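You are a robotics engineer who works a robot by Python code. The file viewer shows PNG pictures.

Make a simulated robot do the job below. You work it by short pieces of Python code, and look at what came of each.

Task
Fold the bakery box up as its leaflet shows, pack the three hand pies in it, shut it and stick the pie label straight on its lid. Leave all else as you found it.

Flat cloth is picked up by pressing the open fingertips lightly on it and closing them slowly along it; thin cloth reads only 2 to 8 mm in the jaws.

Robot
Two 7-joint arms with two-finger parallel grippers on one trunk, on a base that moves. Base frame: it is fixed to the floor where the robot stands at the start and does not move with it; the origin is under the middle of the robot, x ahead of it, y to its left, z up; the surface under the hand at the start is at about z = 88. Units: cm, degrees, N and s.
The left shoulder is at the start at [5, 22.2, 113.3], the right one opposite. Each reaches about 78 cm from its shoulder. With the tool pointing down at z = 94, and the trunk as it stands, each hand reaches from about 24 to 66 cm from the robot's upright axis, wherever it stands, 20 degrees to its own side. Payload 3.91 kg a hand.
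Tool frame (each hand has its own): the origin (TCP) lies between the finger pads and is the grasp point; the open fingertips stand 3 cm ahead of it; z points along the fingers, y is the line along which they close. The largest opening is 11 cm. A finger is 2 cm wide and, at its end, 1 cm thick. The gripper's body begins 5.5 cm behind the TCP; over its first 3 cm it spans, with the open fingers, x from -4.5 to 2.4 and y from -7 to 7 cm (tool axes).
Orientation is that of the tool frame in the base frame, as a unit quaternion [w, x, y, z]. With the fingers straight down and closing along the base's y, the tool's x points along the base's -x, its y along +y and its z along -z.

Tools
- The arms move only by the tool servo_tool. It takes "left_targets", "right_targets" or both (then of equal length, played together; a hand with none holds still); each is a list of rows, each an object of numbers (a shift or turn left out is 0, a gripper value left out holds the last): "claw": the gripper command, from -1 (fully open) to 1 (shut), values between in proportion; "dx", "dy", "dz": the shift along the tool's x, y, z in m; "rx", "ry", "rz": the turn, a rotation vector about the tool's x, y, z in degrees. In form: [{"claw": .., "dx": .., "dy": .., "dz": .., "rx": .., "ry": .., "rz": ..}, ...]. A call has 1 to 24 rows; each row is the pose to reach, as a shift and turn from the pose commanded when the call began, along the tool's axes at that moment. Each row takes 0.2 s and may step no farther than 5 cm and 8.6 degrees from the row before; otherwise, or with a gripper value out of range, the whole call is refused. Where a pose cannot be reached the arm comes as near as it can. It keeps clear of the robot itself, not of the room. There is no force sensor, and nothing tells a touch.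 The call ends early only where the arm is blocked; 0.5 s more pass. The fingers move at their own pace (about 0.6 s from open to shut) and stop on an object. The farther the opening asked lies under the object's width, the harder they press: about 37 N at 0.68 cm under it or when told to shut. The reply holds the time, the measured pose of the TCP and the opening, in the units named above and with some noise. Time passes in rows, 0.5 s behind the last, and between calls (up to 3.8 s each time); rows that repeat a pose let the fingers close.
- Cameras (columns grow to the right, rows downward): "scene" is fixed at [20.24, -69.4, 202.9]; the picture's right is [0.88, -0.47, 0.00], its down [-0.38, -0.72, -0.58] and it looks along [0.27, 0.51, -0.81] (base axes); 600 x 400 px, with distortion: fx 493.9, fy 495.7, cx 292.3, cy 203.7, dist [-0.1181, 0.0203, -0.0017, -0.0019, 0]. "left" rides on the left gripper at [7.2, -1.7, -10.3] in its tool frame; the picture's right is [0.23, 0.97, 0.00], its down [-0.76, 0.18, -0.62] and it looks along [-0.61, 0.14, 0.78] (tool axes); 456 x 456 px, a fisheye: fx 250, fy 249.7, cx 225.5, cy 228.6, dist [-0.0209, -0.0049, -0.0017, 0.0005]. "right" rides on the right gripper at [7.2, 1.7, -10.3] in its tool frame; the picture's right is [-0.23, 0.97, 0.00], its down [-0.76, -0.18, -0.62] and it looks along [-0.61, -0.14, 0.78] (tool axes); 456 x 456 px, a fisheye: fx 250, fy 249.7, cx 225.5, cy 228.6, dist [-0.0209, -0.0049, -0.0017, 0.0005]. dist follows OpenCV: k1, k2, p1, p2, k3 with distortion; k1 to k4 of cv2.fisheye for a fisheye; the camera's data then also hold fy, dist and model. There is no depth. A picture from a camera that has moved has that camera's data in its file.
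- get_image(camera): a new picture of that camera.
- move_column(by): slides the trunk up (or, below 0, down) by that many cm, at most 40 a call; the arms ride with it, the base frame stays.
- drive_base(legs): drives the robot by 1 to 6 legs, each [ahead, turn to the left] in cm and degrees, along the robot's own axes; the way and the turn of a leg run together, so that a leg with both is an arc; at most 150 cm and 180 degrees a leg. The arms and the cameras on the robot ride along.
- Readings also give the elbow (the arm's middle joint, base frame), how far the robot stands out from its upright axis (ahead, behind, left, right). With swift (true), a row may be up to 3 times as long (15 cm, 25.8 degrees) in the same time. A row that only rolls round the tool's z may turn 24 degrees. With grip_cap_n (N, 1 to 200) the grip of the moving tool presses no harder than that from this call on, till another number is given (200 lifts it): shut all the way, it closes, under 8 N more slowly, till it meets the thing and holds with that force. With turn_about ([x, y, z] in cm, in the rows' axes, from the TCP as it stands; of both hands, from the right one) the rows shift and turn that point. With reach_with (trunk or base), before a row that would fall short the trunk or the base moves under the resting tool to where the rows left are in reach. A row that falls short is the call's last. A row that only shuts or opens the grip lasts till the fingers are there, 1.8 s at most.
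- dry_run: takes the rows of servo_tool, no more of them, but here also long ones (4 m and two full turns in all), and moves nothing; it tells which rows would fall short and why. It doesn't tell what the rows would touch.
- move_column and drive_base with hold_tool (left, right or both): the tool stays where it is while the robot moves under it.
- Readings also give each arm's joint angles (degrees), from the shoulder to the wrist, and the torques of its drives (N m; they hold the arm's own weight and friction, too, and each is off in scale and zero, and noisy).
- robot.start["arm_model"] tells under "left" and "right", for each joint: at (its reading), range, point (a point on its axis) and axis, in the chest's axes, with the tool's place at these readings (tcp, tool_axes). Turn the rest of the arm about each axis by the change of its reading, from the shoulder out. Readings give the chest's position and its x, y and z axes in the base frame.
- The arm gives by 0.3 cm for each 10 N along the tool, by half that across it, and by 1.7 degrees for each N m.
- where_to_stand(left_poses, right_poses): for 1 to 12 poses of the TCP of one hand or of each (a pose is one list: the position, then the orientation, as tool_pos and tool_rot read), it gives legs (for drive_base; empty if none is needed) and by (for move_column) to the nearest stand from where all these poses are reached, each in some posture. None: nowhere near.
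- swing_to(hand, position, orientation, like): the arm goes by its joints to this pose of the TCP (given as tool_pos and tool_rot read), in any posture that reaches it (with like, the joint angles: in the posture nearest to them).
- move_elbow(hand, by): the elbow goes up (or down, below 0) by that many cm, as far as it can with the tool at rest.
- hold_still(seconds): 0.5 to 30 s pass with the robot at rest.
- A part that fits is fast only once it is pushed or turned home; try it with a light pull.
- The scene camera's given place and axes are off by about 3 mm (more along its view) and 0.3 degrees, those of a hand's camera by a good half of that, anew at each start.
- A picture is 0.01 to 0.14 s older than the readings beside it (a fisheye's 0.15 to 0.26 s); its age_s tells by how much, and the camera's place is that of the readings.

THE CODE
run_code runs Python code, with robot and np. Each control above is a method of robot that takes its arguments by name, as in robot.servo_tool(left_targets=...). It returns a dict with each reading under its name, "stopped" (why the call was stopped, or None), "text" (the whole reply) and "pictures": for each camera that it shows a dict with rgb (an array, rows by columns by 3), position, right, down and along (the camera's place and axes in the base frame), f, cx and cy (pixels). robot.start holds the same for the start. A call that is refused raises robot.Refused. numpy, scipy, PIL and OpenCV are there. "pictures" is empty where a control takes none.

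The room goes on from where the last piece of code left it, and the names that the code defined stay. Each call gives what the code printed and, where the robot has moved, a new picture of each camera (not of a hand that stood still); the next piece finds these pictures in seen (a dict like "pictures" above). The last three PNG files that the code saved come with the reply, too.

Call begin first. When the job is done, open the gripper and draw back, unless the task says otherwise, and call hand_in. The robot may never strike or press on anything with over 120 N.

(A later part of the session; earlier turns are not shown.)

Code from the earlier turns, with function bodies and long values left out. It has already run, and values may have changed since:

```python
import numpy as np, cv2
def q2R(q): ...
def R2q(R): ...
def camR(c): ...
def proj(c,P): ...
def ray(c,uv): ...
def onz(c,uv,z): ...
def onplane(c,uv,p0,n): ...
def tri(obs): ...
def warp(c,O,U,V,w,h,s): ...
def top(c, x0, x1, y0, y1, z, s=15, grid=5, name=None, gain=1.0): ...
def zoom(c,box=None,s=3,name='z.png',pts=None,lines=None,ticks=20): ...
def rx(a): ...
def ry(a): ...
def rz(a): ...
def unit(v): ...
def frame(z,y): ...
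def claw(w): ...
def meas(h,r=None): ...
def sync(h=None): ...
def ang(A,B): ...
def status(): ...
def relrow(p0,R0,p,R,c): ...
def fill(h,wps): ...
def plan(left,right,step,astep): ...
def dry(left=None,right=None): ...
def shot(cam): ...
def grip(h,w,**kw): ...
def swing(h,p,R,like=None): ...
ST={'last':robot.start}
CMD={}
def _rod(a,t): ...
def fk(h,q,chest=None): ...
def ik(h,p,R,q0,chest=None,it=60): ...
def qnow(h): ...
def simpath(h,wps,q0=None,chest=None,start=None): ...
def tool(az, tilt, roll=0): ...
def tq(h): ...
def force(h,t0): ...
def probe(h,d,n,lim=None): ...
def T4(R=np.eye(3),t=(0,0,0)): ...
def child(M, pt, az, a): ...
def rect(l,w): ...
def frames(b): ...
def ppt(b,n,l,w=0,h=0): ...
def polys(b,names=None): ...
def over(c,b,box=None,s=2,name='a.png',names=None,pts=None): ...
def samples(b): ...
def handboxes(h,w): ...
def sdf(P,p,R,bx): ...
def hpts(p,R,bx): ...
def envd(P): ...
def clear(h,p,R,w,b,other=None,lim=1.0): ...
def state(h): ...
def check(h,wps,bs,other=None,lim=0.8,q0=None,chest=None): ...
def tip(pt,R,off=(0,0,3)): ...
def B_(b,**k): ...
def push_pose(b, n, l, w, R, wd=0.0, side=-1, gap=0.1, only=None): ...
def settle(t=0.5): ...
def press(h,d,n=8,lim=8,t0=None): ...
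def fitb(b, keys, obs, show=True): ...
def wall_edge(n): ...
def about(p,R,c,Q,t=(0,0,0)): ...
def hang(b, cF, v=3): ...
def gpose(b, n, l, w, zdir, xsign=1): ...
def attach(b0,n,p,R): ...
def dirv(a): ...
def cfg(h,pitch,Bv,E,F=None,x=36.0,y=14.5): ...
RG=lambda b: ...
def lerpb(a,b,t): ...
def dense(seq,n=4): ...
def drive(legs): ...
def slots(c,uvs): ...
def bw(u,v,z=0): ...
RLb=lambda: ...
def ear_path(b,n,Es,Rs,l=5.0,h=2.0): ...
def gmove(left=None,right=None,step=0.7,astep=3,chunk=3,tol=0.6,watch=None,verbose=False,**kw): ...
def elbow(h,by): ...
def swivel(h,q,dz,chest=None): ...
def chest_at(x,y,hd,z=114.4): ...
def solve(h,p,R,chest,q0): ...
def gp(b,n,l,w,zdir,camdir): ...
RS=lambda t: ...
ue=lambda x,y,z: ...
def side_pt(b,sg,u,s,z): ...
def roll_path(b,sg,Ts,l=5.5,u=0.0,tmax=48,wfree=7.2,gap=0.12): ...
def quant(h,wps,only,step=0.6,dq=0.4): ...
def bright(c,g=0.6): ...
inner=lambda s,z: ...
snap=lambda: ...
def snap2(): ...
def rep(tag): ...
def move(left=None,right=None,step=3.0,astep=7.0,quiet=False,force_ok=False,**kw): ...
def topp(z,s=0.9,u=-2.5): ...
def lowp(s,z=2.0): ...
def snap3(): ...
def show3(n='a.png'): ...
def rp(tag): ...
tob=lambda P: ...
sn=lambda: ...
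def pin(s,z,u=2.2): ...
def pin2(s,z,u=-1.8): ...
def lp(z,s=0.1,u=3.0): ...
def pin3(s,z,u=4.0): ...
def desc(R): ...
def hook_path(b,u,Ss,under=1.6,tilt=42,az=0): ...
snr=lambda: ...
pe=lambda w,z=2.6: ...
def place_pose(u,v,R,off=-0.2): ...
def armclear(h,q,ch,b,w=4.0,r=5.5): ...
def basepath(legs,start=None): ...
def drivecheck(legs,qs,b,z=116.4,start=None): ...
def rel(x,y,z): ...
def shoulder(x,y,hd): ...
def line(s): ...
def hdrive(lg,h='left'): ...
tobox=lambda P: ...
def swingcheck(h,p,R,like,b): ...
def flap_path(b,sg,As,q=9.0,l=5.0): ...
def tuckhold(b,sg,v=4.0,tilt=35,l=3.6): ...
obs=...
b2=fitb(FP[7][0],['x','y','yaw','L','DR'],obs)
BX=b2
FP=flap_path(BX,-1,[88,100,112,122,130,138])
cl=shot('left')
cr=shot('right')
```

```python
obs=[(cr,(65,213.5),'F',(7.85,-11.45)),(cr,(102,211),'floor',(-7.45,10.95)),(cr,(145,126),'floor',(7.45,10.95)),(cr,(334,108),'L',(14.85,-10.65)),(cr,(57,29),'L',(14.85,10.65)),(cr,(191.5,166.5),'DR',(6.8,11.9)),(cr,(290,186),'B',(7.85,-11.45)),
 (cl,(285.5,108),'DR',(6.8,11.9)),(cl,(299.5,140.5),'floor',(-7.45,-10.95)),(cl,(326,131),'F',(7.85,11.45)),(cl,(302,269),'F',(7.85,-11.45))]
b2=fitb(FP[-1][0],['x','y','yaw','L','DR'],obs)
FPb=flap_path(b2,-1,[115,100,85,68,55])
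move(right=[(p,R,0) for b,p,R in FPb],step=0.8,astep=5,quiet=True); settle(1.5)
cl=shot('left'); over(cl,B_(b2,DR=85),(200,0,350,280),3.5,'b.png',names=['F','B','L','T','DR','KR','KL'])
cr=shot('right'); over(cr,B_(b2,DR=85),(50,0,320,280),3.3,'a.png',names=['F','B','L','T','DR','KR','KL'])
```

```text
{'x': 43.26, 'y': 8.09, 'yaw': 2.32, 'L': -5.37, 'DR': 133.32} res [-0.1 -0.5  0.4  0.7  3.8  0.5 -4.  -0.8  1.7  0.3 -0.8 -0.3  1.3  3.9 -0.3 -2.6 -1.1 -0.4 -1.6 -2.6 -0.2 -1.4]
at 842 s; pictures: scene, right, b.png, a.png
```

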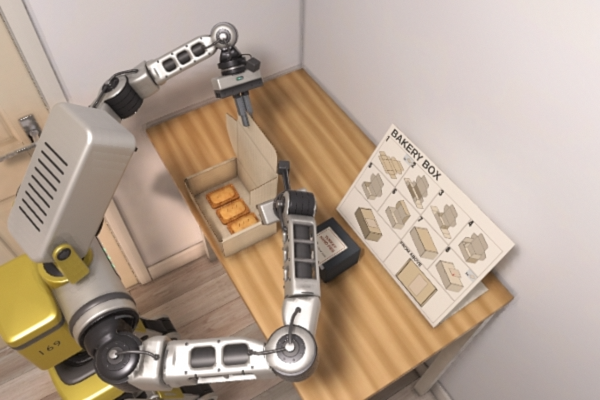

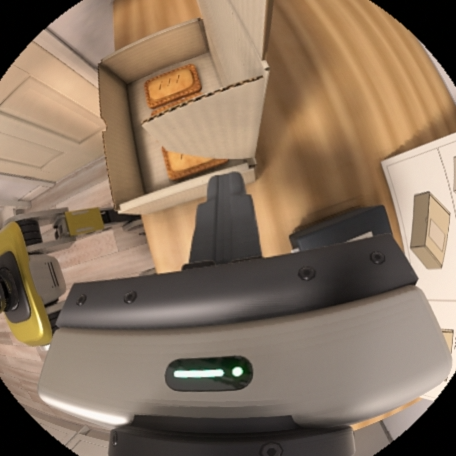

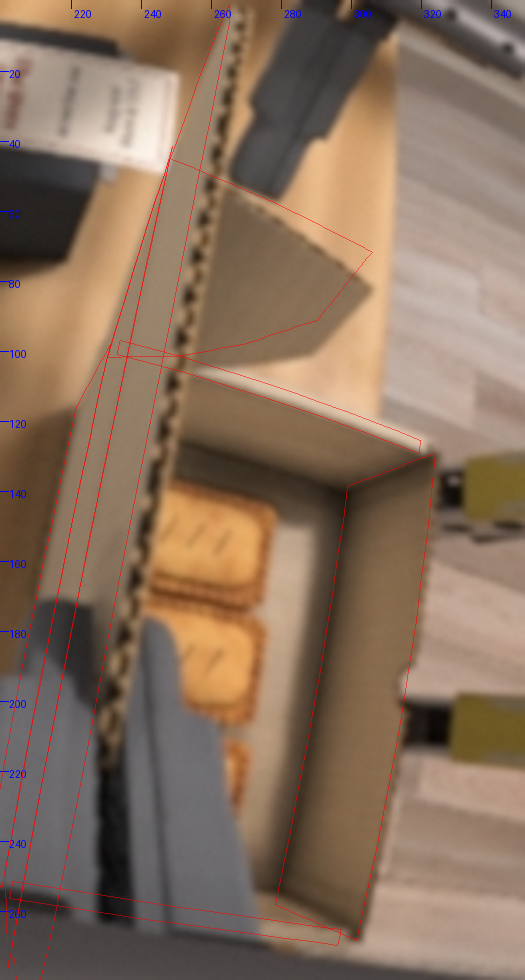

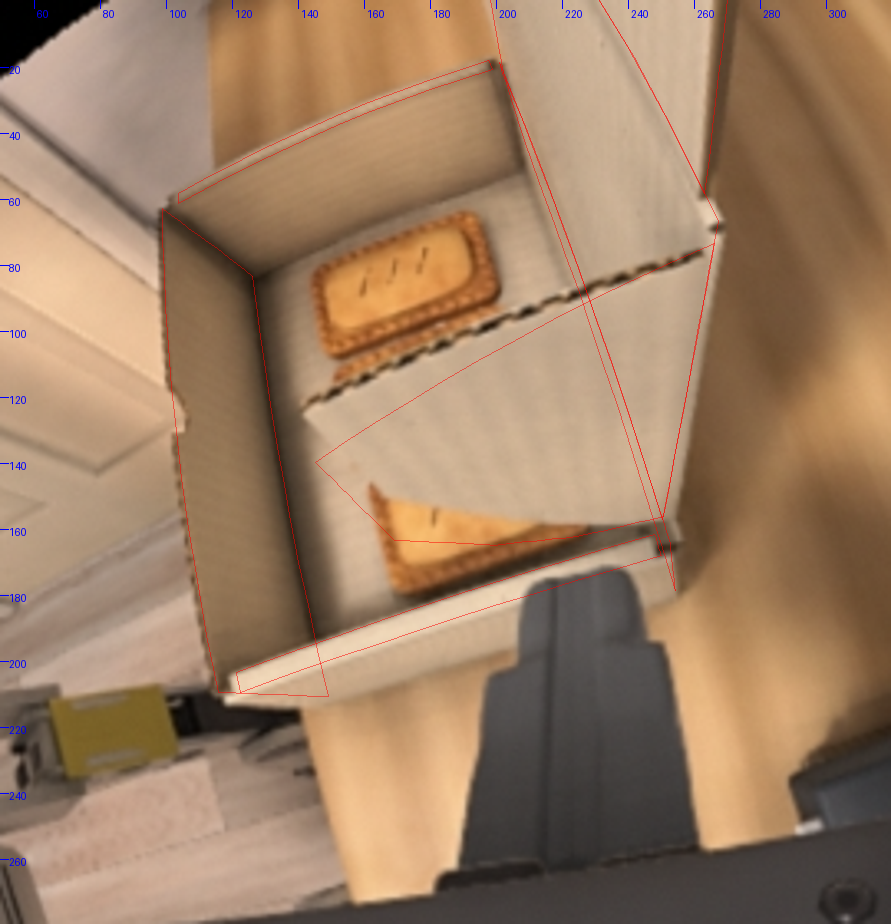

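```python
obs=[(cr,(98.5,63),'F',(7.85,-11.45)),(cr,(115,209.5),'F',(7.85,11.45)),(cr,(126,83),'floor',(-7.45,10.95)),(cr,(209,51),'floor',(7.45,10.95)),(cr,(267.5,68),'L',(14.85,-10.65)),(cr,(141.5,123.5),'DR',(6.8,11.9)),(cr,(161.5,146),'DR',(6.8,6.7)),(cr,(253.5,163),'B',(7.85,-11.45)),
 (cl,(306,82),'DR',(6.8,11.9)),(cl,(288.5,101),'DR',(6.8,6.7)),(cl,(299,141),'floor',(-7.45,-10.95)),(cl,(324.5,130),'F',(7.85,11.45)),(cl,(302,268),'F',(7.85,-11.45))]
BX=fitb(B_(b2,DR=90),['x','y','yaw','L','DR'],obs)
def flap_path(b,sg,As,q=9.0,l=5.0,azs=(102,90,62,38),tilt=38):
    n='DL' if sg>0 else 'DR'; out=[]
    for a in As:
        az=np.interp(a,[0,45,100,150],azs); R=tool(-sg*az+b['yaw'],tilt)
        bb=B_(b,**{n:a}); out.append((bb,push_pose(bb,n,l,-sg*q,R,gap=0.15),R))
    return out
for BN,azs,tilt in ((B_(BX,x=42.3,y=2,yaw=-4),(102,90,62,38),30),(B_(BX,x=43.3,y=8.1),(100,85,55,35),22)):
    FP=flap_path(BN,+1,[-12,0,30,60,90,110,130],azs=azs,tilt=tilt); ph2,Rh2=tuckhold(BN,-1)
    print(BN['y']); check('left',[(p,R,0) for b,p,R in FP],[f[0] for f in FP],other=(ph2,Rh2,0.3),lim=1.5)
```

```text
{'x': 43.18, 'y': 8.09, 'yaw': 2.23, 'L': -5.52, 'DR': 95.91} res [-0.1 -0.2 -0.1 -0.1  0.7  1.9  1.5  1.3 -1.5 -1.1 -1.  -3.2  3.1  2.  -1.8  1.6 -0.4 -1.3  1.2 -1.5 -0.7 -0.1 -0.1 -0.7 -0.4  0.3]
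2
0 [ 54.6  17.9 107.4]  [ 96  22 -82  29 -66 106 -99] el [ 29  25 119] {'f+:DL': -0.5, 'f-:DL': 0.9}
1 [ 53.7  18.4 107.5]  [ 95  25 -82  35 -65 105 -97] el [ 28  27 119] {'f+:DL': -0.2, 'f-:DL': 1.1}
2 [ 51.   18.7 107.7]  [ 94  37 -81  57 -63  98 -80] el [ 24  32 118] {'f+:DL': 0.2, 'f-:DL': 1.0}
3 [ 48.2  17.5 108. ]  [ 94  47 -80  76 -64  89 -62] el [ 21  35 118] {'f+:DL': 0.3, 'f-:DL': 0.8}
4 [ 46.3  15.1 108.1]  [ 95  53 -81  92 -68  79 -39] el [ 18  37 118] {'f+:DL': 0.2, 'f-:DL': 0.6}
5 [ 45.8  13.1 108.1]  [ 97  53 -83  99 -73  74 -23] el [ 18  37 119] {'f+:DL': 0.3, 'f-:DL': 0.5}
6 [ 46.1  11.1 108.1]  [ 98  52 -85 103 -79  70  -7] el [ 19  37 119] {'f+:DL': 0.2, 'f-:DL': 0.3}
8.1
0 [ 53.6  24.9 107.6]  [ 98  31 -85  36 -71 103 -95] el [ 26  29 120] {'f+:DL': -0.5, 'f-:DL': 0.8}
1 [ 52.8  25.2 107.6]  [ 98  33 -85  41 -70 103 -93] el [ 25  30 120] {'f+:DL': -0.4, 'f-:DL': 1.0}
2 [ 50.1  25.2 107.9]  [ 98  44 -84  60 -69  98 -75] el [ 22  35 119] {'f+:DL': 0.1, 'f-:DL': 1.0}
3 [ 47.5  23.8 108.2]  [ 98  53 -84  77 -70  91 -55] el [ 18  37 119] {'f+:DL': 0.2, 'f-:DL': 0.8}
4 [ 45.9  21.3 108.3]  [100  57 -85  91 -73  84 -30] el [ 16  38 119] {'f+:DL': 0.2, 'f-:DL': 0.7}
5 [ 45.6  19.3 108.3]  [101  57 -86  96 -77  81 -15] el [ 16  38 120] {'f+:DL': 0.2, 'f-:DL': 0.5}
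6 [ 46.2  17.3 108.3]  [102  54 -87  99 -80  79  -3] el [ 17  38 120] {'f+:DL': 0.2, 'f-:DL': 0.3}
at 842 s; pictures: none, as the robot has not moved
```

```python
FP=flap_path(BX,+1,[-12,0,15,30,45,60,75,90],azs=(100,85,55,35),tilt=22); ph2,Rh2=tuckhold(B_(BX,T=2),-1)
pl=CMD['left'][0]
WL=[(None,None,4),(None,None,4),(pl+[0,1.5,6],),([50.5,24,120],tool(-92,22),2),([52,31,112],FP[0][2],0),(FP[0][1]+[0.5,4.5,0.5],)]
check('left',WL,BX,lim=2.2)
pr_=CMD['right'][0]
WR=[(pr_+[0,-4,2],None,0),([52,-12,120],Rh2,4),(ph2+[0,-2,6.5],),(ph2,)]
check('right',WR,BX,other=(WL[-1][0],FP[0][2],0),lim=2.2)
```

```text
0 [ 52.4  14.2 116.9]  [103  29 -78  48 -58 102 -64] el [ 26  29 122] {'f-:T': 1.7}
1 [ 52.4  14.2 116.9]  [103  29 -78  48 -58 102 -64] el [ 26  29 122] {'f-:T': 1.7}
2 [ 52.4  15.7 122.9]  [110  22 -78  30 -59 112 -69] el [ 27  25 126] {'f-:T': 2.1}
3 [ 50.5  24.  120. ]  [111  32 -84  39 -68 113 -81] el [ 24  29 126] {}
4 [ 52.  31. 112.]  [ 104   25  -88   12  -74  113 -111] el [ 27  26 123] {}
5 [ 54.   29.4 108.1] IKERR 0.2 [ 100   20  -88    8  -74  109 -113] el [ 29  25 121] {}
0 [ 49.1 -12.2 109.7]  [ 99  44 -86  95 -65  65 -30] el [ 33 -48 120] {}
1 [ 52. -12. 120.]  [108  31 -82  69 -55  87 -38] el [ 34 -42 125] {}
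2 [ 53.    0.8 123.4]  [112   4 -83  41 -55  89 -39] el [ 35 -28 128] {}
3 [ 53.    2.8 116.9]  [106   6 -85  50 -58  80 -37] el [ 36 -29 125] {'f+:T': 1.8, 'f-:T': 2.1}
at 842 s; pictures: none, as the robot has not moved
```

```python
move(left=WL[:4],right=WR[:1],step=1.5,quiet=True)
hdrive([[4,0]],'both'); status()
WL=[([54,25,117],FP[0][2],0),(FP[0][1]+[0.4,0.5,0],)]
check('left',WL,BX,lim=2.2)
check('right',WR[1:],BX,other=(WL[-1][0],FP[0][2],0),lim=2.2)
FP=flap_path(BX,+1,[-12,0,15,30,45,60,75,90,105,123],azs=(100,85,55,35),tilt=22)
check('left',[(p,R,0) for b,p,R in FP],[f[0] for f in FP],other=(ph2,Rh2,0.3),lim=1.5)
```

```text
None [3.7, -9.63, 7.3] tool [50.28, 23.99, 120.05] elb [24.93, 34.14, 124.38] [109.8, 42.1, -80.5, 59.2, -65.1, 111.8, -71.1]
left p [ 50.28  23.99 120.05] err [0. 0. 0.] ang 0.0 w 2.06 q [109.8, 42.1, -80.5, 59.2, -65.1, 111.8, -71.1] elb [24.93, 34.14, 124.38]
right p [ 49.11 -12.26 109.72] err [0. 0. 0.] ang 0.0 w 0.0 q [100.4, 48.3, -87.1, 105.7, -65.8, 63.0, -24.0] elb [34.99, -49.26, 120.1]
t 847.5 chest [3.8, -9.81, 116.25] stopped None
0 [ 54.  25. 117.]  [107  34 -82  44 -69 112 -86] el [ 28  31 124] {}
1 [ 53.9  25.4 107.6]  [ 97  42 -83  56 -70 101 -86] el [ 27  34 119] {'f+:DL': 1.0}
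0 [ 52. -12. 120.]  [109  36 -82  82 -54  84 -31] el [ 37 -44 125] {}
1 [ 53.    0.8 123.4]  [113  12 -83  59 -54  83 -29] el [ 39 -32 128] {}
2 [ 53.    2.8 116.9]  [107  13 -86  66 -58  75 -28] el [ 40 -32 125] {'f+:T': 1.8, 'f-:T': 2.1}
0 [ 53.5  24.9 107.6]  [ 97  43 -83  59 -69 101 -84] el [ 26  34 119] {'f+:DL': -0.5, 'f-:DL': 0.8}
1 [ 52.6  25.2 107.6]  [ 97  45 -83  62 -69 101 -83] el [ 26  35 119] {'f+:DL': -0.4, 'f-:DL': 1.0}
2 [ 51.3  25.4 107.8]  [ 97  49 -83  69 -68  98 -76] el [ 24  37 119] {'f+:DL': -0.2, 'f-:DL': 1.1}
3 [ 49.9  25.2 107.9]  [ 97  53 -83  75 -68  96 -69] el [ 22  38 119] {'f+:DL': 0.1, 'f-:DL': 1.0}
4 [ 48.6  24.7 108. ]  [ 97  56 -83  82 -68  94 -61] el [ 21  39 119] {'f+:DL': 0.2, 'f-:DL': 0.9}
5 [ 47.4  23.8 108.2]  [ 98  60 -83  89 -69  90 -50] el [ 19  40 119] {'f+:DL': 0.2, 'f-:DL': 0.8}
6 [ 46.4  22.7 108.2]  [ 98  62 -83  96 -71  87 -38] el [ 18  40 119] {'f+:DL': 0.3, 'f-:DL': 0.7}
7 [ 45.7  21.3 108.3]  [ 99  64 -84 102 -73  84 -26] el [ 17  40 119] {'f+:DL': 0.2, 'f-:DL': 0.7}
8 [ 45.5  19.8 108.3]  [100  63 -84 106 -76  82 -14] el [ 17  40 119] {'f+:DL': 0.2, 'f-:DL': 0.6}
9 [ 45.8  18.  108.3]  [101  61 -85 109 -79  80  -2] el [ 18  40 120] {'f+:DL': 0.2, 'f-:DL': 0.4}
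at 848 s; pictures: scene, right, left
```

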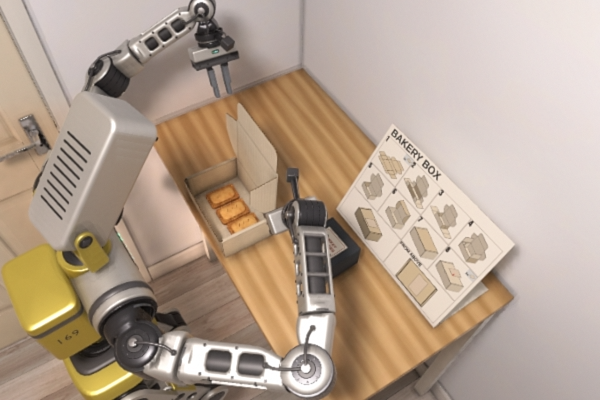

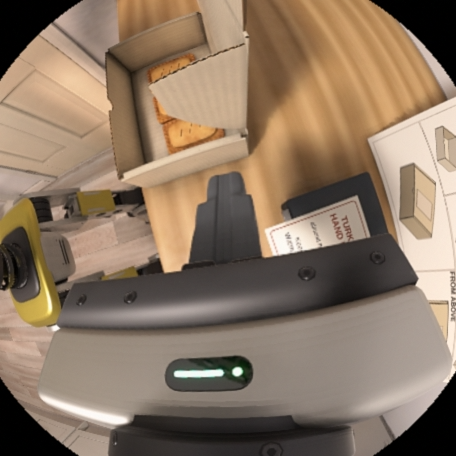

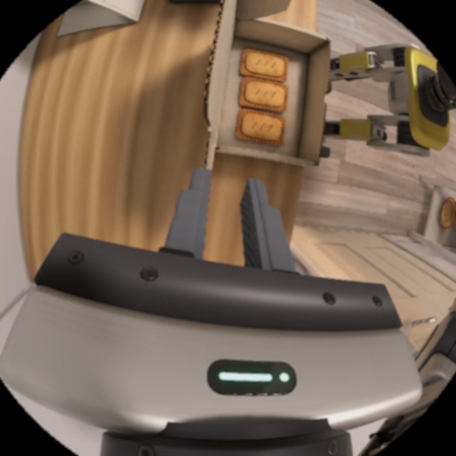

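```python
move(left=[([54.5,25.5,116.5],FP[0][2],0)],right=WR[1:3],step=2.0,astep=6,quiet=True); settle(0.6)
cl=shot('left'); over(cl,BX,None,2,'b.png',names=['F','B','L','T','DR','DL','KR','KL'])
cr=shot('right'); over(cr,BX,None,2,'a.png',names=['F','B','L','T','DR','DL','KR','KL'])
```

```text
at 851 s; pictures: scene, right, left, b.png, a.png
```

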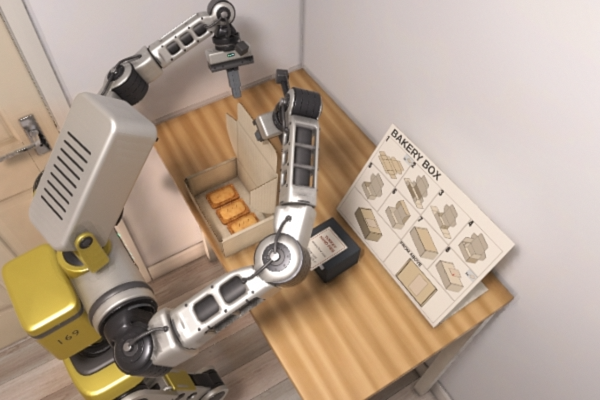

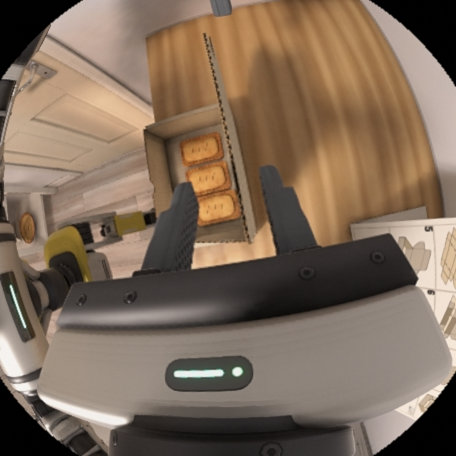

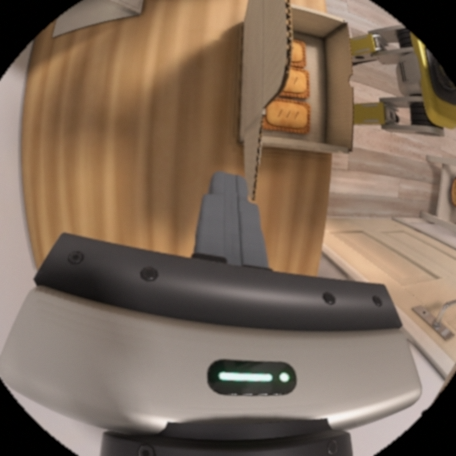

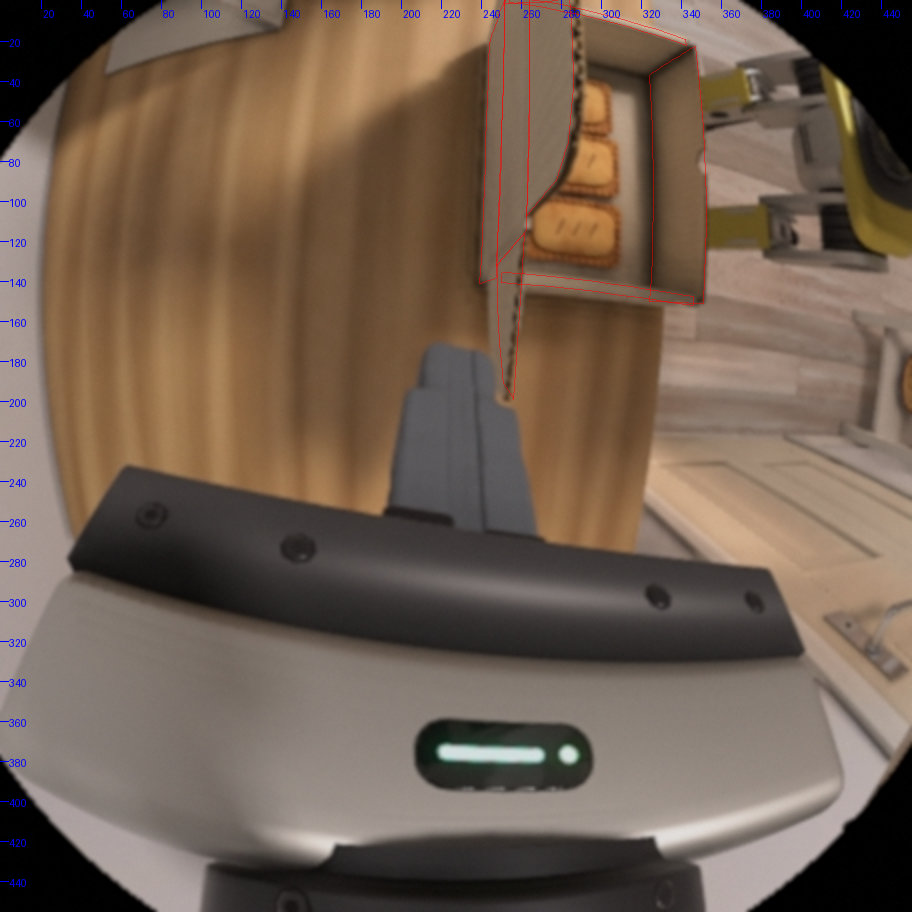

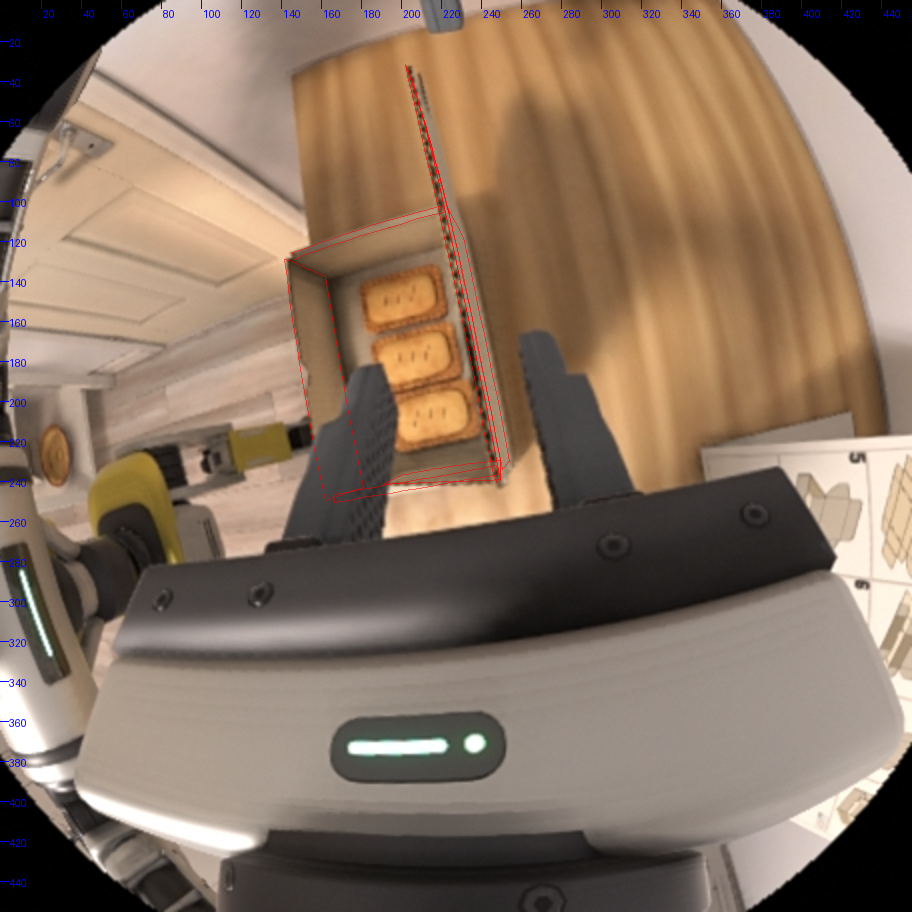

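```python
move(right=[(ph2+[-0.1,0,0],Rh2,4)],left=[(FP[0][1]+[0.7,0.5,0],)],step=1.3,quiet=True)
grip('right',0,grip_cap_n=25); settle(0.5); print(ST['last']['left_gripper_width'],ST['last']['right_gripper_width'])
ok=gmove(left=[(p,R,0) for b,p,R in FP],step=0.6,astep=4,chunk=4)
settle(2)
cl=shot('left'); over(cl,FP[-1][0],None,2,'b.png',names=['F','B','L','T','DR','DL','KR','KL'])
cr=shot('right'); over(cr,FP[-1][0],(110,0,300,270),3.5,'a.png',names=['F','B','L','T','DR','DL','KR','KL'])
```

```text
right width 0.26
0.0 0.24
done, worst lag 0.28
at 866 s; pictures: scene, right, left, b.png, a.png
```

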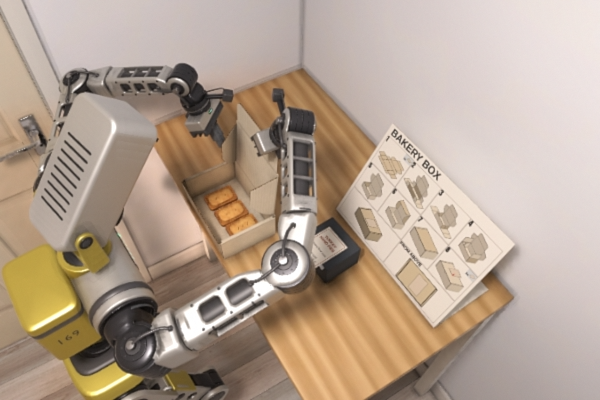

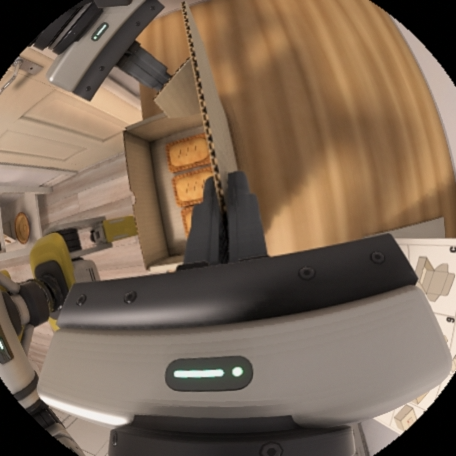

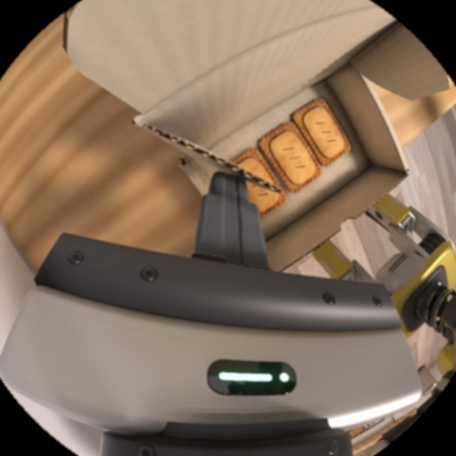

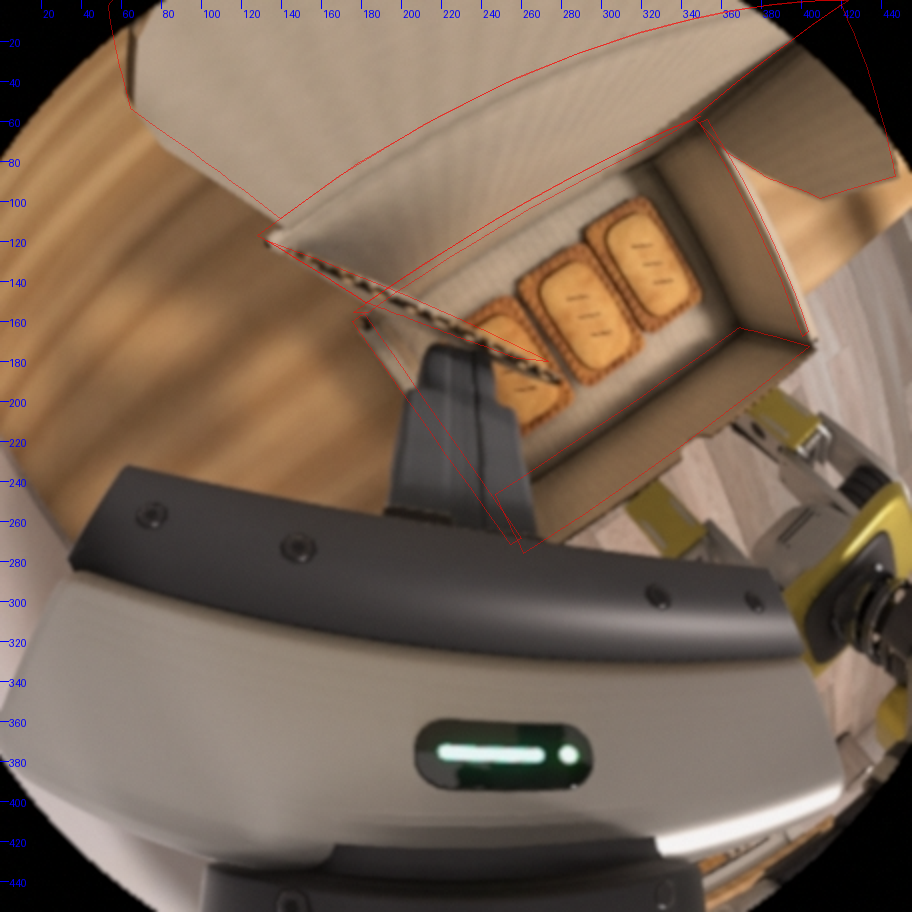

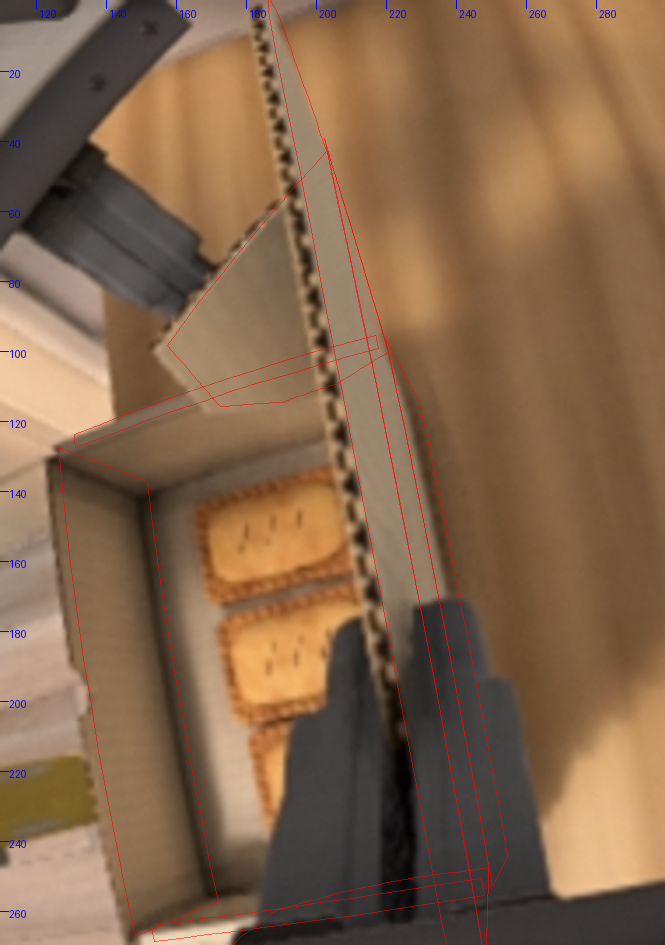

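```python
obs=[(cl,(406,173),'F',(7.85,11.45)),(cl,(372,166),'floor',(-7.45,-10.95)),(cl,(325,81),'floor',(7.45,-10.95)),(cl,(131,121),'L',(14.85,10.65)),(cl,(282,190.5),'DL',(6.8,-11.9)),(cl,(181,160),'B',(7.85,11.45)),
 (cr,(154,99.5),'DL',(6.8,-11.9)),(cr,(168,117.5),'DL',(6.8,-6.7)),(cr,(149,141),'floor',(-7.45,10.95)),(cr,(123,130),'F',(7.85,-11.45)),(cr,(146,266),'F',(7.85,11.45))]
b2=fitb(FP[-1][0],['x','y','yaw','L','DL'],obs)
FPb=flap_path(b2,+1,[105,90,75,60,50],azs=(100,85,55,35),tilt=22)
move(left=[(p,R,0) for b,p,R in FPb],step=0.8,astep=5,quiet=True); settle(1.5)
cl=shot('left'); over(cl,B_(b2,DL=85),(130,0,400,280),3.3,'b.png',names=['F','B','L','T','DL','KR','KL'])
cr=shot('right'); over(cr,B_(b2,DL=85),(110,0,300,270),3.5,'a.png',names=['F','B','L','T','DL','KR','KL'])
```

```text
{'x': 42.54, 'y': 7.91, 'yaw': 2.7, 'L': -7.22, 'DL': 121.49} res [ 0.4  2.6 -2.9  0.5 -2.4 -2.   3.2  0.7 -3.4 -2.5  0.3  1.3 -1.2 -0.6 -0.6 -0.8  0.3  0.4 -0.2  0.1 -0.3  2.8]
at 870 s; pictures: scene, left, b.png, a.png
```

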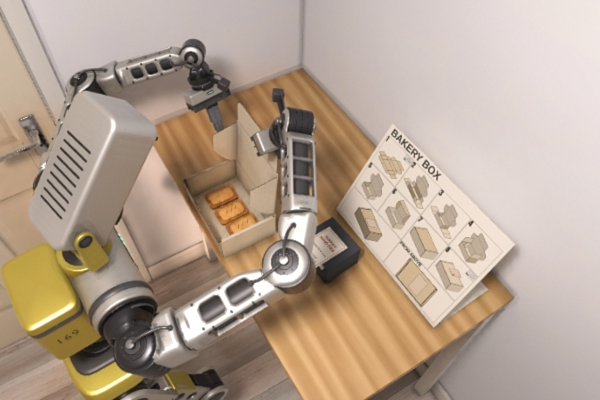

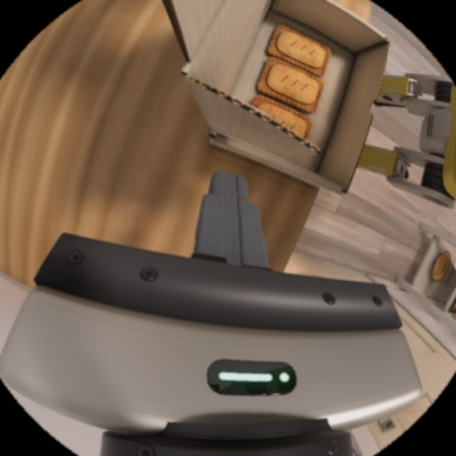

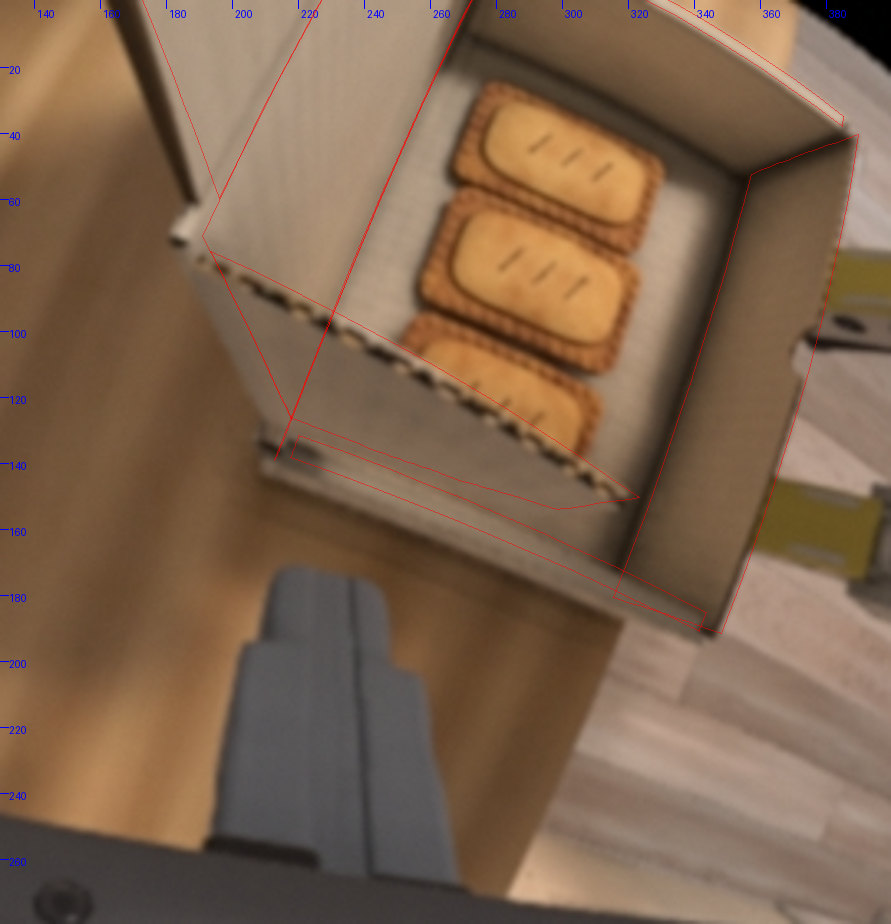

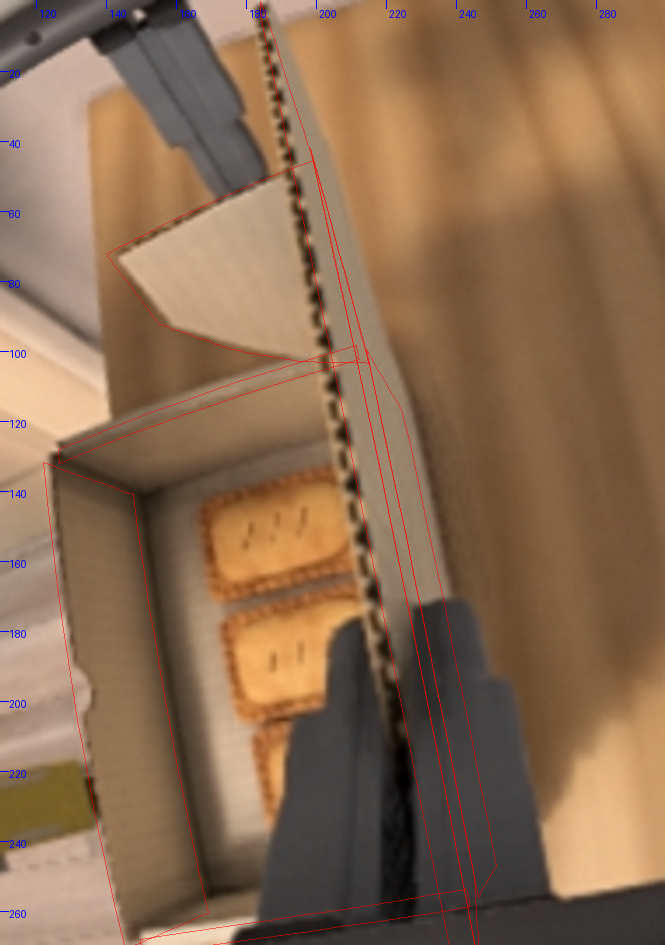

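```python
obs=[(cl,(388.5,41),'F',(7.85,11.45)),(cl,(346,192),'F',(7.85,-11.45)),(cl,(356,53),'floor',(-7.45,-10.95)),(cl,(270,10),'floor',(7.45,-10.95)),(cl,(183,72),'L',(14.85,10.65)),(cl,(320,151),'DL',(6.8,-11.9)),(cl,(209,134),'B',(7.85,11.45)),
 (cr,(142.5,72.5),'DL',(6.8,-11.9)),(cr,(157.5,92.5),'DL',(6.8,-6.7)),(cr,(150,140.5),'floor',(-7.45,10.95)),(cr,(124.5,129.5),'F',(7.85,-11.45)),(cr,(147.5,266),'F',(7.85,11.45))]
BX=fitb(B_(b2,DL=85),['x','y','yaw','L','DL'],obs)
p,R=meas('right'); M=frames(B_(BX,T=0))['T'][0]; print('tip in tuck frame',(np.linalg.inv(M)@np.r_[p+3*R[:,2],1]).round(2))
BX['T']=float(np.degrees(np.arcsin(np.clip((M[:3,:3].T@R[:,1])[0]*np.sign((M[:3,:3].T@R[:,1])[2])*-1,-1,1)))); print(BX['T'])
fT=attach(BX,'T',*CMD['right'])
seq=[B_(BX,L=L_,T=T_) for L_,T_ in ((-6,20),(-6,40),(-6,60),(-6,80),(-6,95),(-6,106))]
oth=(np.array([52,27,100.]),tool(-90,20),0)
check('right',[fT(b) for b in seq],seq,other=oth,lim=1.5)
```

```text
{'x': 42.81, 'y': 8.17, 'yaw': 2.09, 'L': -6.55, 'DL': 86.39} res [ 0.2  0.2 -1.5  0.7 -1.4  1.8 -2.5 -1.   1.3  0.5 -1.4 -1.7  1.5  0.2 -0.5 -1.3 -0.2 -1.3  0.1  0.3 -0.8 -0.4 -1.9  2.7]
tip in tuck frame [ 3.63 -4.13  0.17  1.  ]
2.9183339446361862
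0 [ 50.9   2.7 116.7]  [111  19 -89  87 -72  62 -20] el [ 39 -35 127] {'f+:T': 0.0, 'f-:T': -0.0}
1 [ 49.    2.6 115.9]  [118  23 -97 105 -96  50  -3] el [ 38 -37 129] {'f+:T': 0.0, 'f-:T': -0.0}
2 [ 47.5   2.6 114.4]  [ 119   22 -103  119 -130   53   18] el [ 38 -37 130] {'f+:T': 0.0, 'f-:T': -0.0}
3 [ 46.5   2.5 112.5]  [ 114   18 -110  126 -162   68   29] el [ 39 -35 128] {'f+:T': 0.0, 'f-:T': -0.0}
4 [ 46.3   2.5 111. ] IKERR 0.9 [ 149  -23 -143  126 -164   73   84] el [ 25 -16 139] {'f+:T': 0.0, 'f-:T': -0.0}
5 [ 46.3   2.5 109.8] IKERR 2.0 [ 140  -23 -143  124 -164   88   73] el [ 28 -16 136] {'f+:T': 0.0, 'f-:T': -0.0, 'body:DR': 1.0}
at 870 s; pictures: none, as the robot has not moved
```

```python
seq=[B_(BX,L=L_,T=T_) for L_,T_ in ((-8,20),(-11,42),(-15,64),(-19,84),(-22,100))]
check('right',[fT(b) for b in seq],seq,other=oth,lim=1.5)
for az,tilt,v,z in ((-90,65,6.5,2.5),(-95,55,6.0,2.0),(-100,45,5,2.0),(-90,50,7,2.5)):
    Rs=tool(az+BX['yaw'],tilt); ps=push_pose(BX,'B',z,v,Rs,gap=0.2)
    print(az,tilt); check('left',[(ps+[2,6,8],Rs,0),(ps,Rs,0)],seq[-1],other=(*fT(seq[-1]),0.3),lim=1.5)
```

```text
0 [ 51.6   2.7 116.7]  [110  18 -88  83 -70  63 -22] el [ 39 -35 126] {'f+:T': 0.0, 'f-:T': -0.0}
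1 [ 50.5   2.7 115.9]  [115  22 -96 100 -91  51  -9] el [ 38 -37 128] {'f+:T': 0.0, 'f-:T': -0.0}
2 [ 50.1   2.6 114.4]  [ 118   22 -103  112 -121   48   10] el [ 38 -37 129] {'f+:T': 0.0, 'f-:T': -0.0}
3 [ 50.1   2.6 112.7]  [ 113   21 -106  118 -150   56   21] el [ 39 -37 127] {'f+:T': 0.0, 'f-:T': -0.0}
4 [ 50.4   2.7 111.1] IKERR 1.1 [ 126    9 -126  119 -164   60   44] el [ 37 -31 132] {'f+:T': 0.0, 'f-:T': -0.0}
-90 65
0 [ 53.3  23.7 100. ]  [ 75  46 -76  48 -35  92 -97] el [ 24  36 111] {}
1 [51.3 17.7 92. ]  [ 64  47 -77  61 -35  77 -99] el [ 23  36 107] {'f+:B': -0.3, 'f+:EBL': -0.3, 'f+:SL': -0.4, 'f+:IL': 0.1, 'f-:B': 1.2, 'f-:EBL': 1.2, 'f-:SL': 1.1, 'body:SL': 1.5, 'body:KL': 1.5}
-95 55
0 [53.6 22.9 99.9]  [ 79  43 -79  48 -44  94 -96] el [ 26  35 112] {'f+:L': 1.3, 'f+:DL': 1.3}
1 [51.6 16.9 91.9]  [ 69  45 -80  62 -44  78 -95] el [ 24  35 109] {'f+:floor': 1.2, 'f+:B': -0.0, 'f+:table': 1.3, 'f+:EBL': 0.2, 'f+:SL': 0.1, 'f+:KL': 0.8, 'f+:IL': 0.5, 'f+:L': 1.1, 'f+:DL': 1.3, 'f-:B': 1.2, 'f-:table': 1.3, 'body:B': 0.8, 'body:EBL': 0.9, 'body:SL': 0.5, 'body:KL': 0.5, 'body:IL': 1.1, 'body:L': 1.0, 'body:DL': 1.0, 'cam:L': -0.7, 'cam:DL': -0.7}
-100 45
0 [ 53.8  21.6 100.3]  [ 83  41 -82  51 -52  94 -94] el [ 27  34 114] {'f+:L': 1.0, 'f+:DL': 1.0}
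1 [51.8 15.6 92.3]  [ 74  42 -83  65 -53  79 -91] el [ 26  34 110] {'f+:floor': 1.4, 'f+:B': 0.1, 'f+:table': 1.4, 'f+:EBL': 0.9, 'f+:SL': 0.8, 'f+:KL': 1.2, 'f+:IL': 1.2, 'f+:L': 0.3, 'f+:DL': 0.4, 'f-:B': 1.2, 'f-:table': 1.4, 'body:B': 0.0, 'body:EBL': 0.2, 'body:SL': -0.2, 'body:KL': -0.2, 'body:IL': 0.3, 'body:L': -0.8, 'body:DL': -0.8, 'cam:L': -2.0, 'cam:T': -0.0, 'cam:DL': -1.4}
-90 50
0 [ 53.3  23.8 100.6]  [ 81  48 -80  57 -47  88 -89] el [ 24  37 113] {}
1 [51.3 17.8 92.6]  [ 71  49 -82  70 -48  72 -88] el [ 23  37 110] {'f+:B': -0.3, 'f+:IL': 0.0, 'f+:EBL': -0.3, 'f+:SL': -0.4, 'f+:KL': 0.0, 'f+:L': 0.7, 'f+:DL': 0.9, 'f-:B': 1.2, 'f-:EBL': 1.2, 'f-:SL': 1.1, 'f-:L': 1.3, 'f-:DL': 1.4, 'body:SL': 1.4, 'body:KL': 1.4, 'body:L': 1.3, 'body:DL': 1.2, 'cam:L': -0.8, 'cam:DL': -0.8}
at 870 s; pictures: none, as the robot has not moved
```

```python
Rs=tool(-94+BX['yaw'],66); ps=push_pose(BX,'B',2.5,6.3,Rs,gap=0.25)
WL=[([50,31,108],tool(-92,35),0),([54,29,99],Rs,0),(ps+[1.8,3,2],),(ps,)]
check('left',WL,[BX,BX,BX,seq[-1]],lim=1.5)
for dz in (-8,-14):
    q0=swivel('right',qnow('right'),dz); print(dz,q0.round())
    check('right',[fT(b) for b in seq],seq,other=oth,lim=1.5,q0=q0)
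```

```text
0 [ 50.  31. 108.]  [ 95  52 -82  56 -58 103 -89] el [ 22  38 118] {}
1 [54. 29. 99.] IKERR 1.1 [  80   28  -72    2  -46  115 -115] el [ 29  31 111] {}
2 [53.4 20.5 93.9] IKERR 1.8 [  73   19  -33    2  -83  112 -116] el [ 32  25 110] {}
3 [51.6 17.5 91.9] IKERR 3.5 [  70   17  -33    2  -83  111 -117] el [ 32  24 108] {'f+:B': -0.0, 'f+:EBL': 0.1, 'f+:SL': 0.0, 'f+:IL': 0.5, 'f-:B': 1.3, 'body:SL': 1.5, 'body:KL': 1.5}
-8 [ 89.   6. -52.  67. -89.  94. -22.]
0 [ 51.6   2.7 116.7]  [ 87  11 -55  83 -98  87 -19] el [ 41 -31 116] {'f+:T': 0.0, 'f-:T': -0.0}
1 [ 50.5   2.7 115.9]  [  86   16  -60  100 -113   81  -16] el [ 41 -34 115] {'f+:T': 0.0, 'f-:T': -0.0}
2 [ 50.1   2.6 114.4]  [  83   19  -66  112 -133   75  -13] el [ 41 -35 114] {'f+:T': 0.0, 'f-:T': -0.0}
3 [ 50.1   2.6 112.7]  [  80   21  -74  118 -154   71  -10] el [ 41 -36 112] {'f+:T': 0.0, 'f-:T': -0.0}
4 [ 50.4   2.7 111.1] IKERR 1.1 [ 126   10 -125  119 -164   60   44] el [ 37 -31 133] {'f+:T': 0.0, 'f-:T': -0.0}
-14 [  76.  -11.  -19.   67. -124.  115.  -29.]
0 [ 51.6   2.7 116.7]  [  71   -9  -24   83 -129  111  -30] el [ 39 -22 109] {'f+:T': 0.0, 'f-:T': -0.0}
1 [ 50.5   2.7 115.9]  [  65   -4  -32  100 -139  105  -33] el [ 38 -24 105] {'f+:T': 0.0, 'f-:T': -0.0}
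2 [ 50.1   2.6 114.4]  [  59    1  -40  112 -151   94  -37] el [ 38 -27 102] {'f+:T': 0.0, 'f-:T': -0.0}
3 [ 50.1   2.6 112.7]  [  55    8  -50  118 -164   81  -37] el [ 37 -30 100] {'f+:T': 0.0, 'f-:T': -0.0}
4 [ 50.4   2.7 111.1] IKERR 1.1 [ 126   10 -125  119 -164   60   44] el [ 37 -31 133] {'f+:T': 0.0, 'f-:T': -0.0}
at 870 s; pictures: none, as the robot has not moved
```

```python
Rs=tool(-93+BX['yaw'],64); ps=push_pose(BX,'B',2.5,6.3,Rs,gap=0.3)
seq=[B_(BX,L=L_,T=T_) for L_,T_ in ((-8,20),(-11,42),(-15,64),(-20,89))]
WL=[([50,26,105],tool(-88,40),0),([52.5,24.5,98],Rs,0),(ps+[1.2,1.5,1],),(ps,)]
check('left',WL,[BX,BX,BX,seq[-1]],lim=1.5)
check('right',[fT(b) for b in seq],seq,other=(ps,Rs,0),lim=1.5)
```

```text
0 [ 50.  26. 105.]  [ 89  56 -81  69 -54  91 -80] el [ 21  39 116] {}
1 [52.5 24.5 98. ]  [  74   44  -77   44  -36   96 -101] el [ 25  35 110] {}
2 [52.8 19.  93. ]  [  68   42  -78   51  -36   85 -101] el [ 25  34 108] {'f+:B': 1.2, 'f+:EBL': 1.2, 'f+:SL': 1.2}
3 [51.6 17.5 92. ]  [  66   44  -78   57  -36   81 -100] el [ 24  35 107] {'f+:B': -0.0, 'f+:EBL': 0.1, 'f+:SL': -0.0, 'f+:KL': 1.5, 'f+:IL': 0.4, 'f-:B': 1.3, 'f-:SL': 1.5, 'body:SL': 1.3, 'body:KL': 1.3}
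0 [ 51.6   2.7 116.7]  [110  18 -88  83 -70  63 -22] el [ 39 -35 126] {'f+:T': 0.0, 'f-:T': -0.0}
1 [ 50.5   2.7 115.9]  [115  22 -96 100 -91  51  -9] el [ 38 -37 128] {'f+:T': 0.0, 'f-:T': -0.0}
2 [ 50.1   2.6 114.4]  [ 118   22 -103  112 -121   48   10] el [ 38 -37 129] {'f+:T': 0.0, 'f-:T': -0.0}
3 [ 50.2   2.7 112.2]  [ 111   21 -107  119 -157   58   23] el [ 39 -36 126] {'f+:T': 0.0, 'f-:T': -0.0}
at 870 s; pictures: none, as the robot has not moved
```

```python
ps=ps+[0.2,0,0]; WL[-1]=(ps,)
move(left=WL[:3],step=1.5,astep=5,quiet=True)
ok=gmove(left=WL[3:],step=0.6,chunk=3); settle(0.5)
cl=shot('left'); over(cl,BX,None,2,'b.png',names=['floor','B','L','SL','DL'])
ok=gmove(right=[fT(b) for b in seq],step=0.6,astep=3,chunk=4)
settle(1); status()
cr=shot('right'); over(cr,seq[-1],None,2,'a.png',names=['F','B','L','T','DL','DR','KR','KL'])
```

```text
done, worst lag 0.12
done, worst lag 0.31
left p [51.7  17.59 91.83] err [-0.06  0.1  -0.17] ang 0.1 w 0.0 q [65.1, 44.1, -76.7, 56.5, -37.3, 81.1, -100.7] elb [24.05, 34.68, 107.28]
right p [ 50.16   2.65 112.4 ] err [-0.04 -0.    0.2 ] ang 0.8 w 0.24 q [109.6, 21.7, -105.5, 119.1, -156.5, 58.2, 20.4] elb [39.61, -36.88, 125.31]
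t 884.9 chest [3.66, -9.73, 116.29] stopped None
at 885 s; pictures: scene, right, left, b.png, a.png
```

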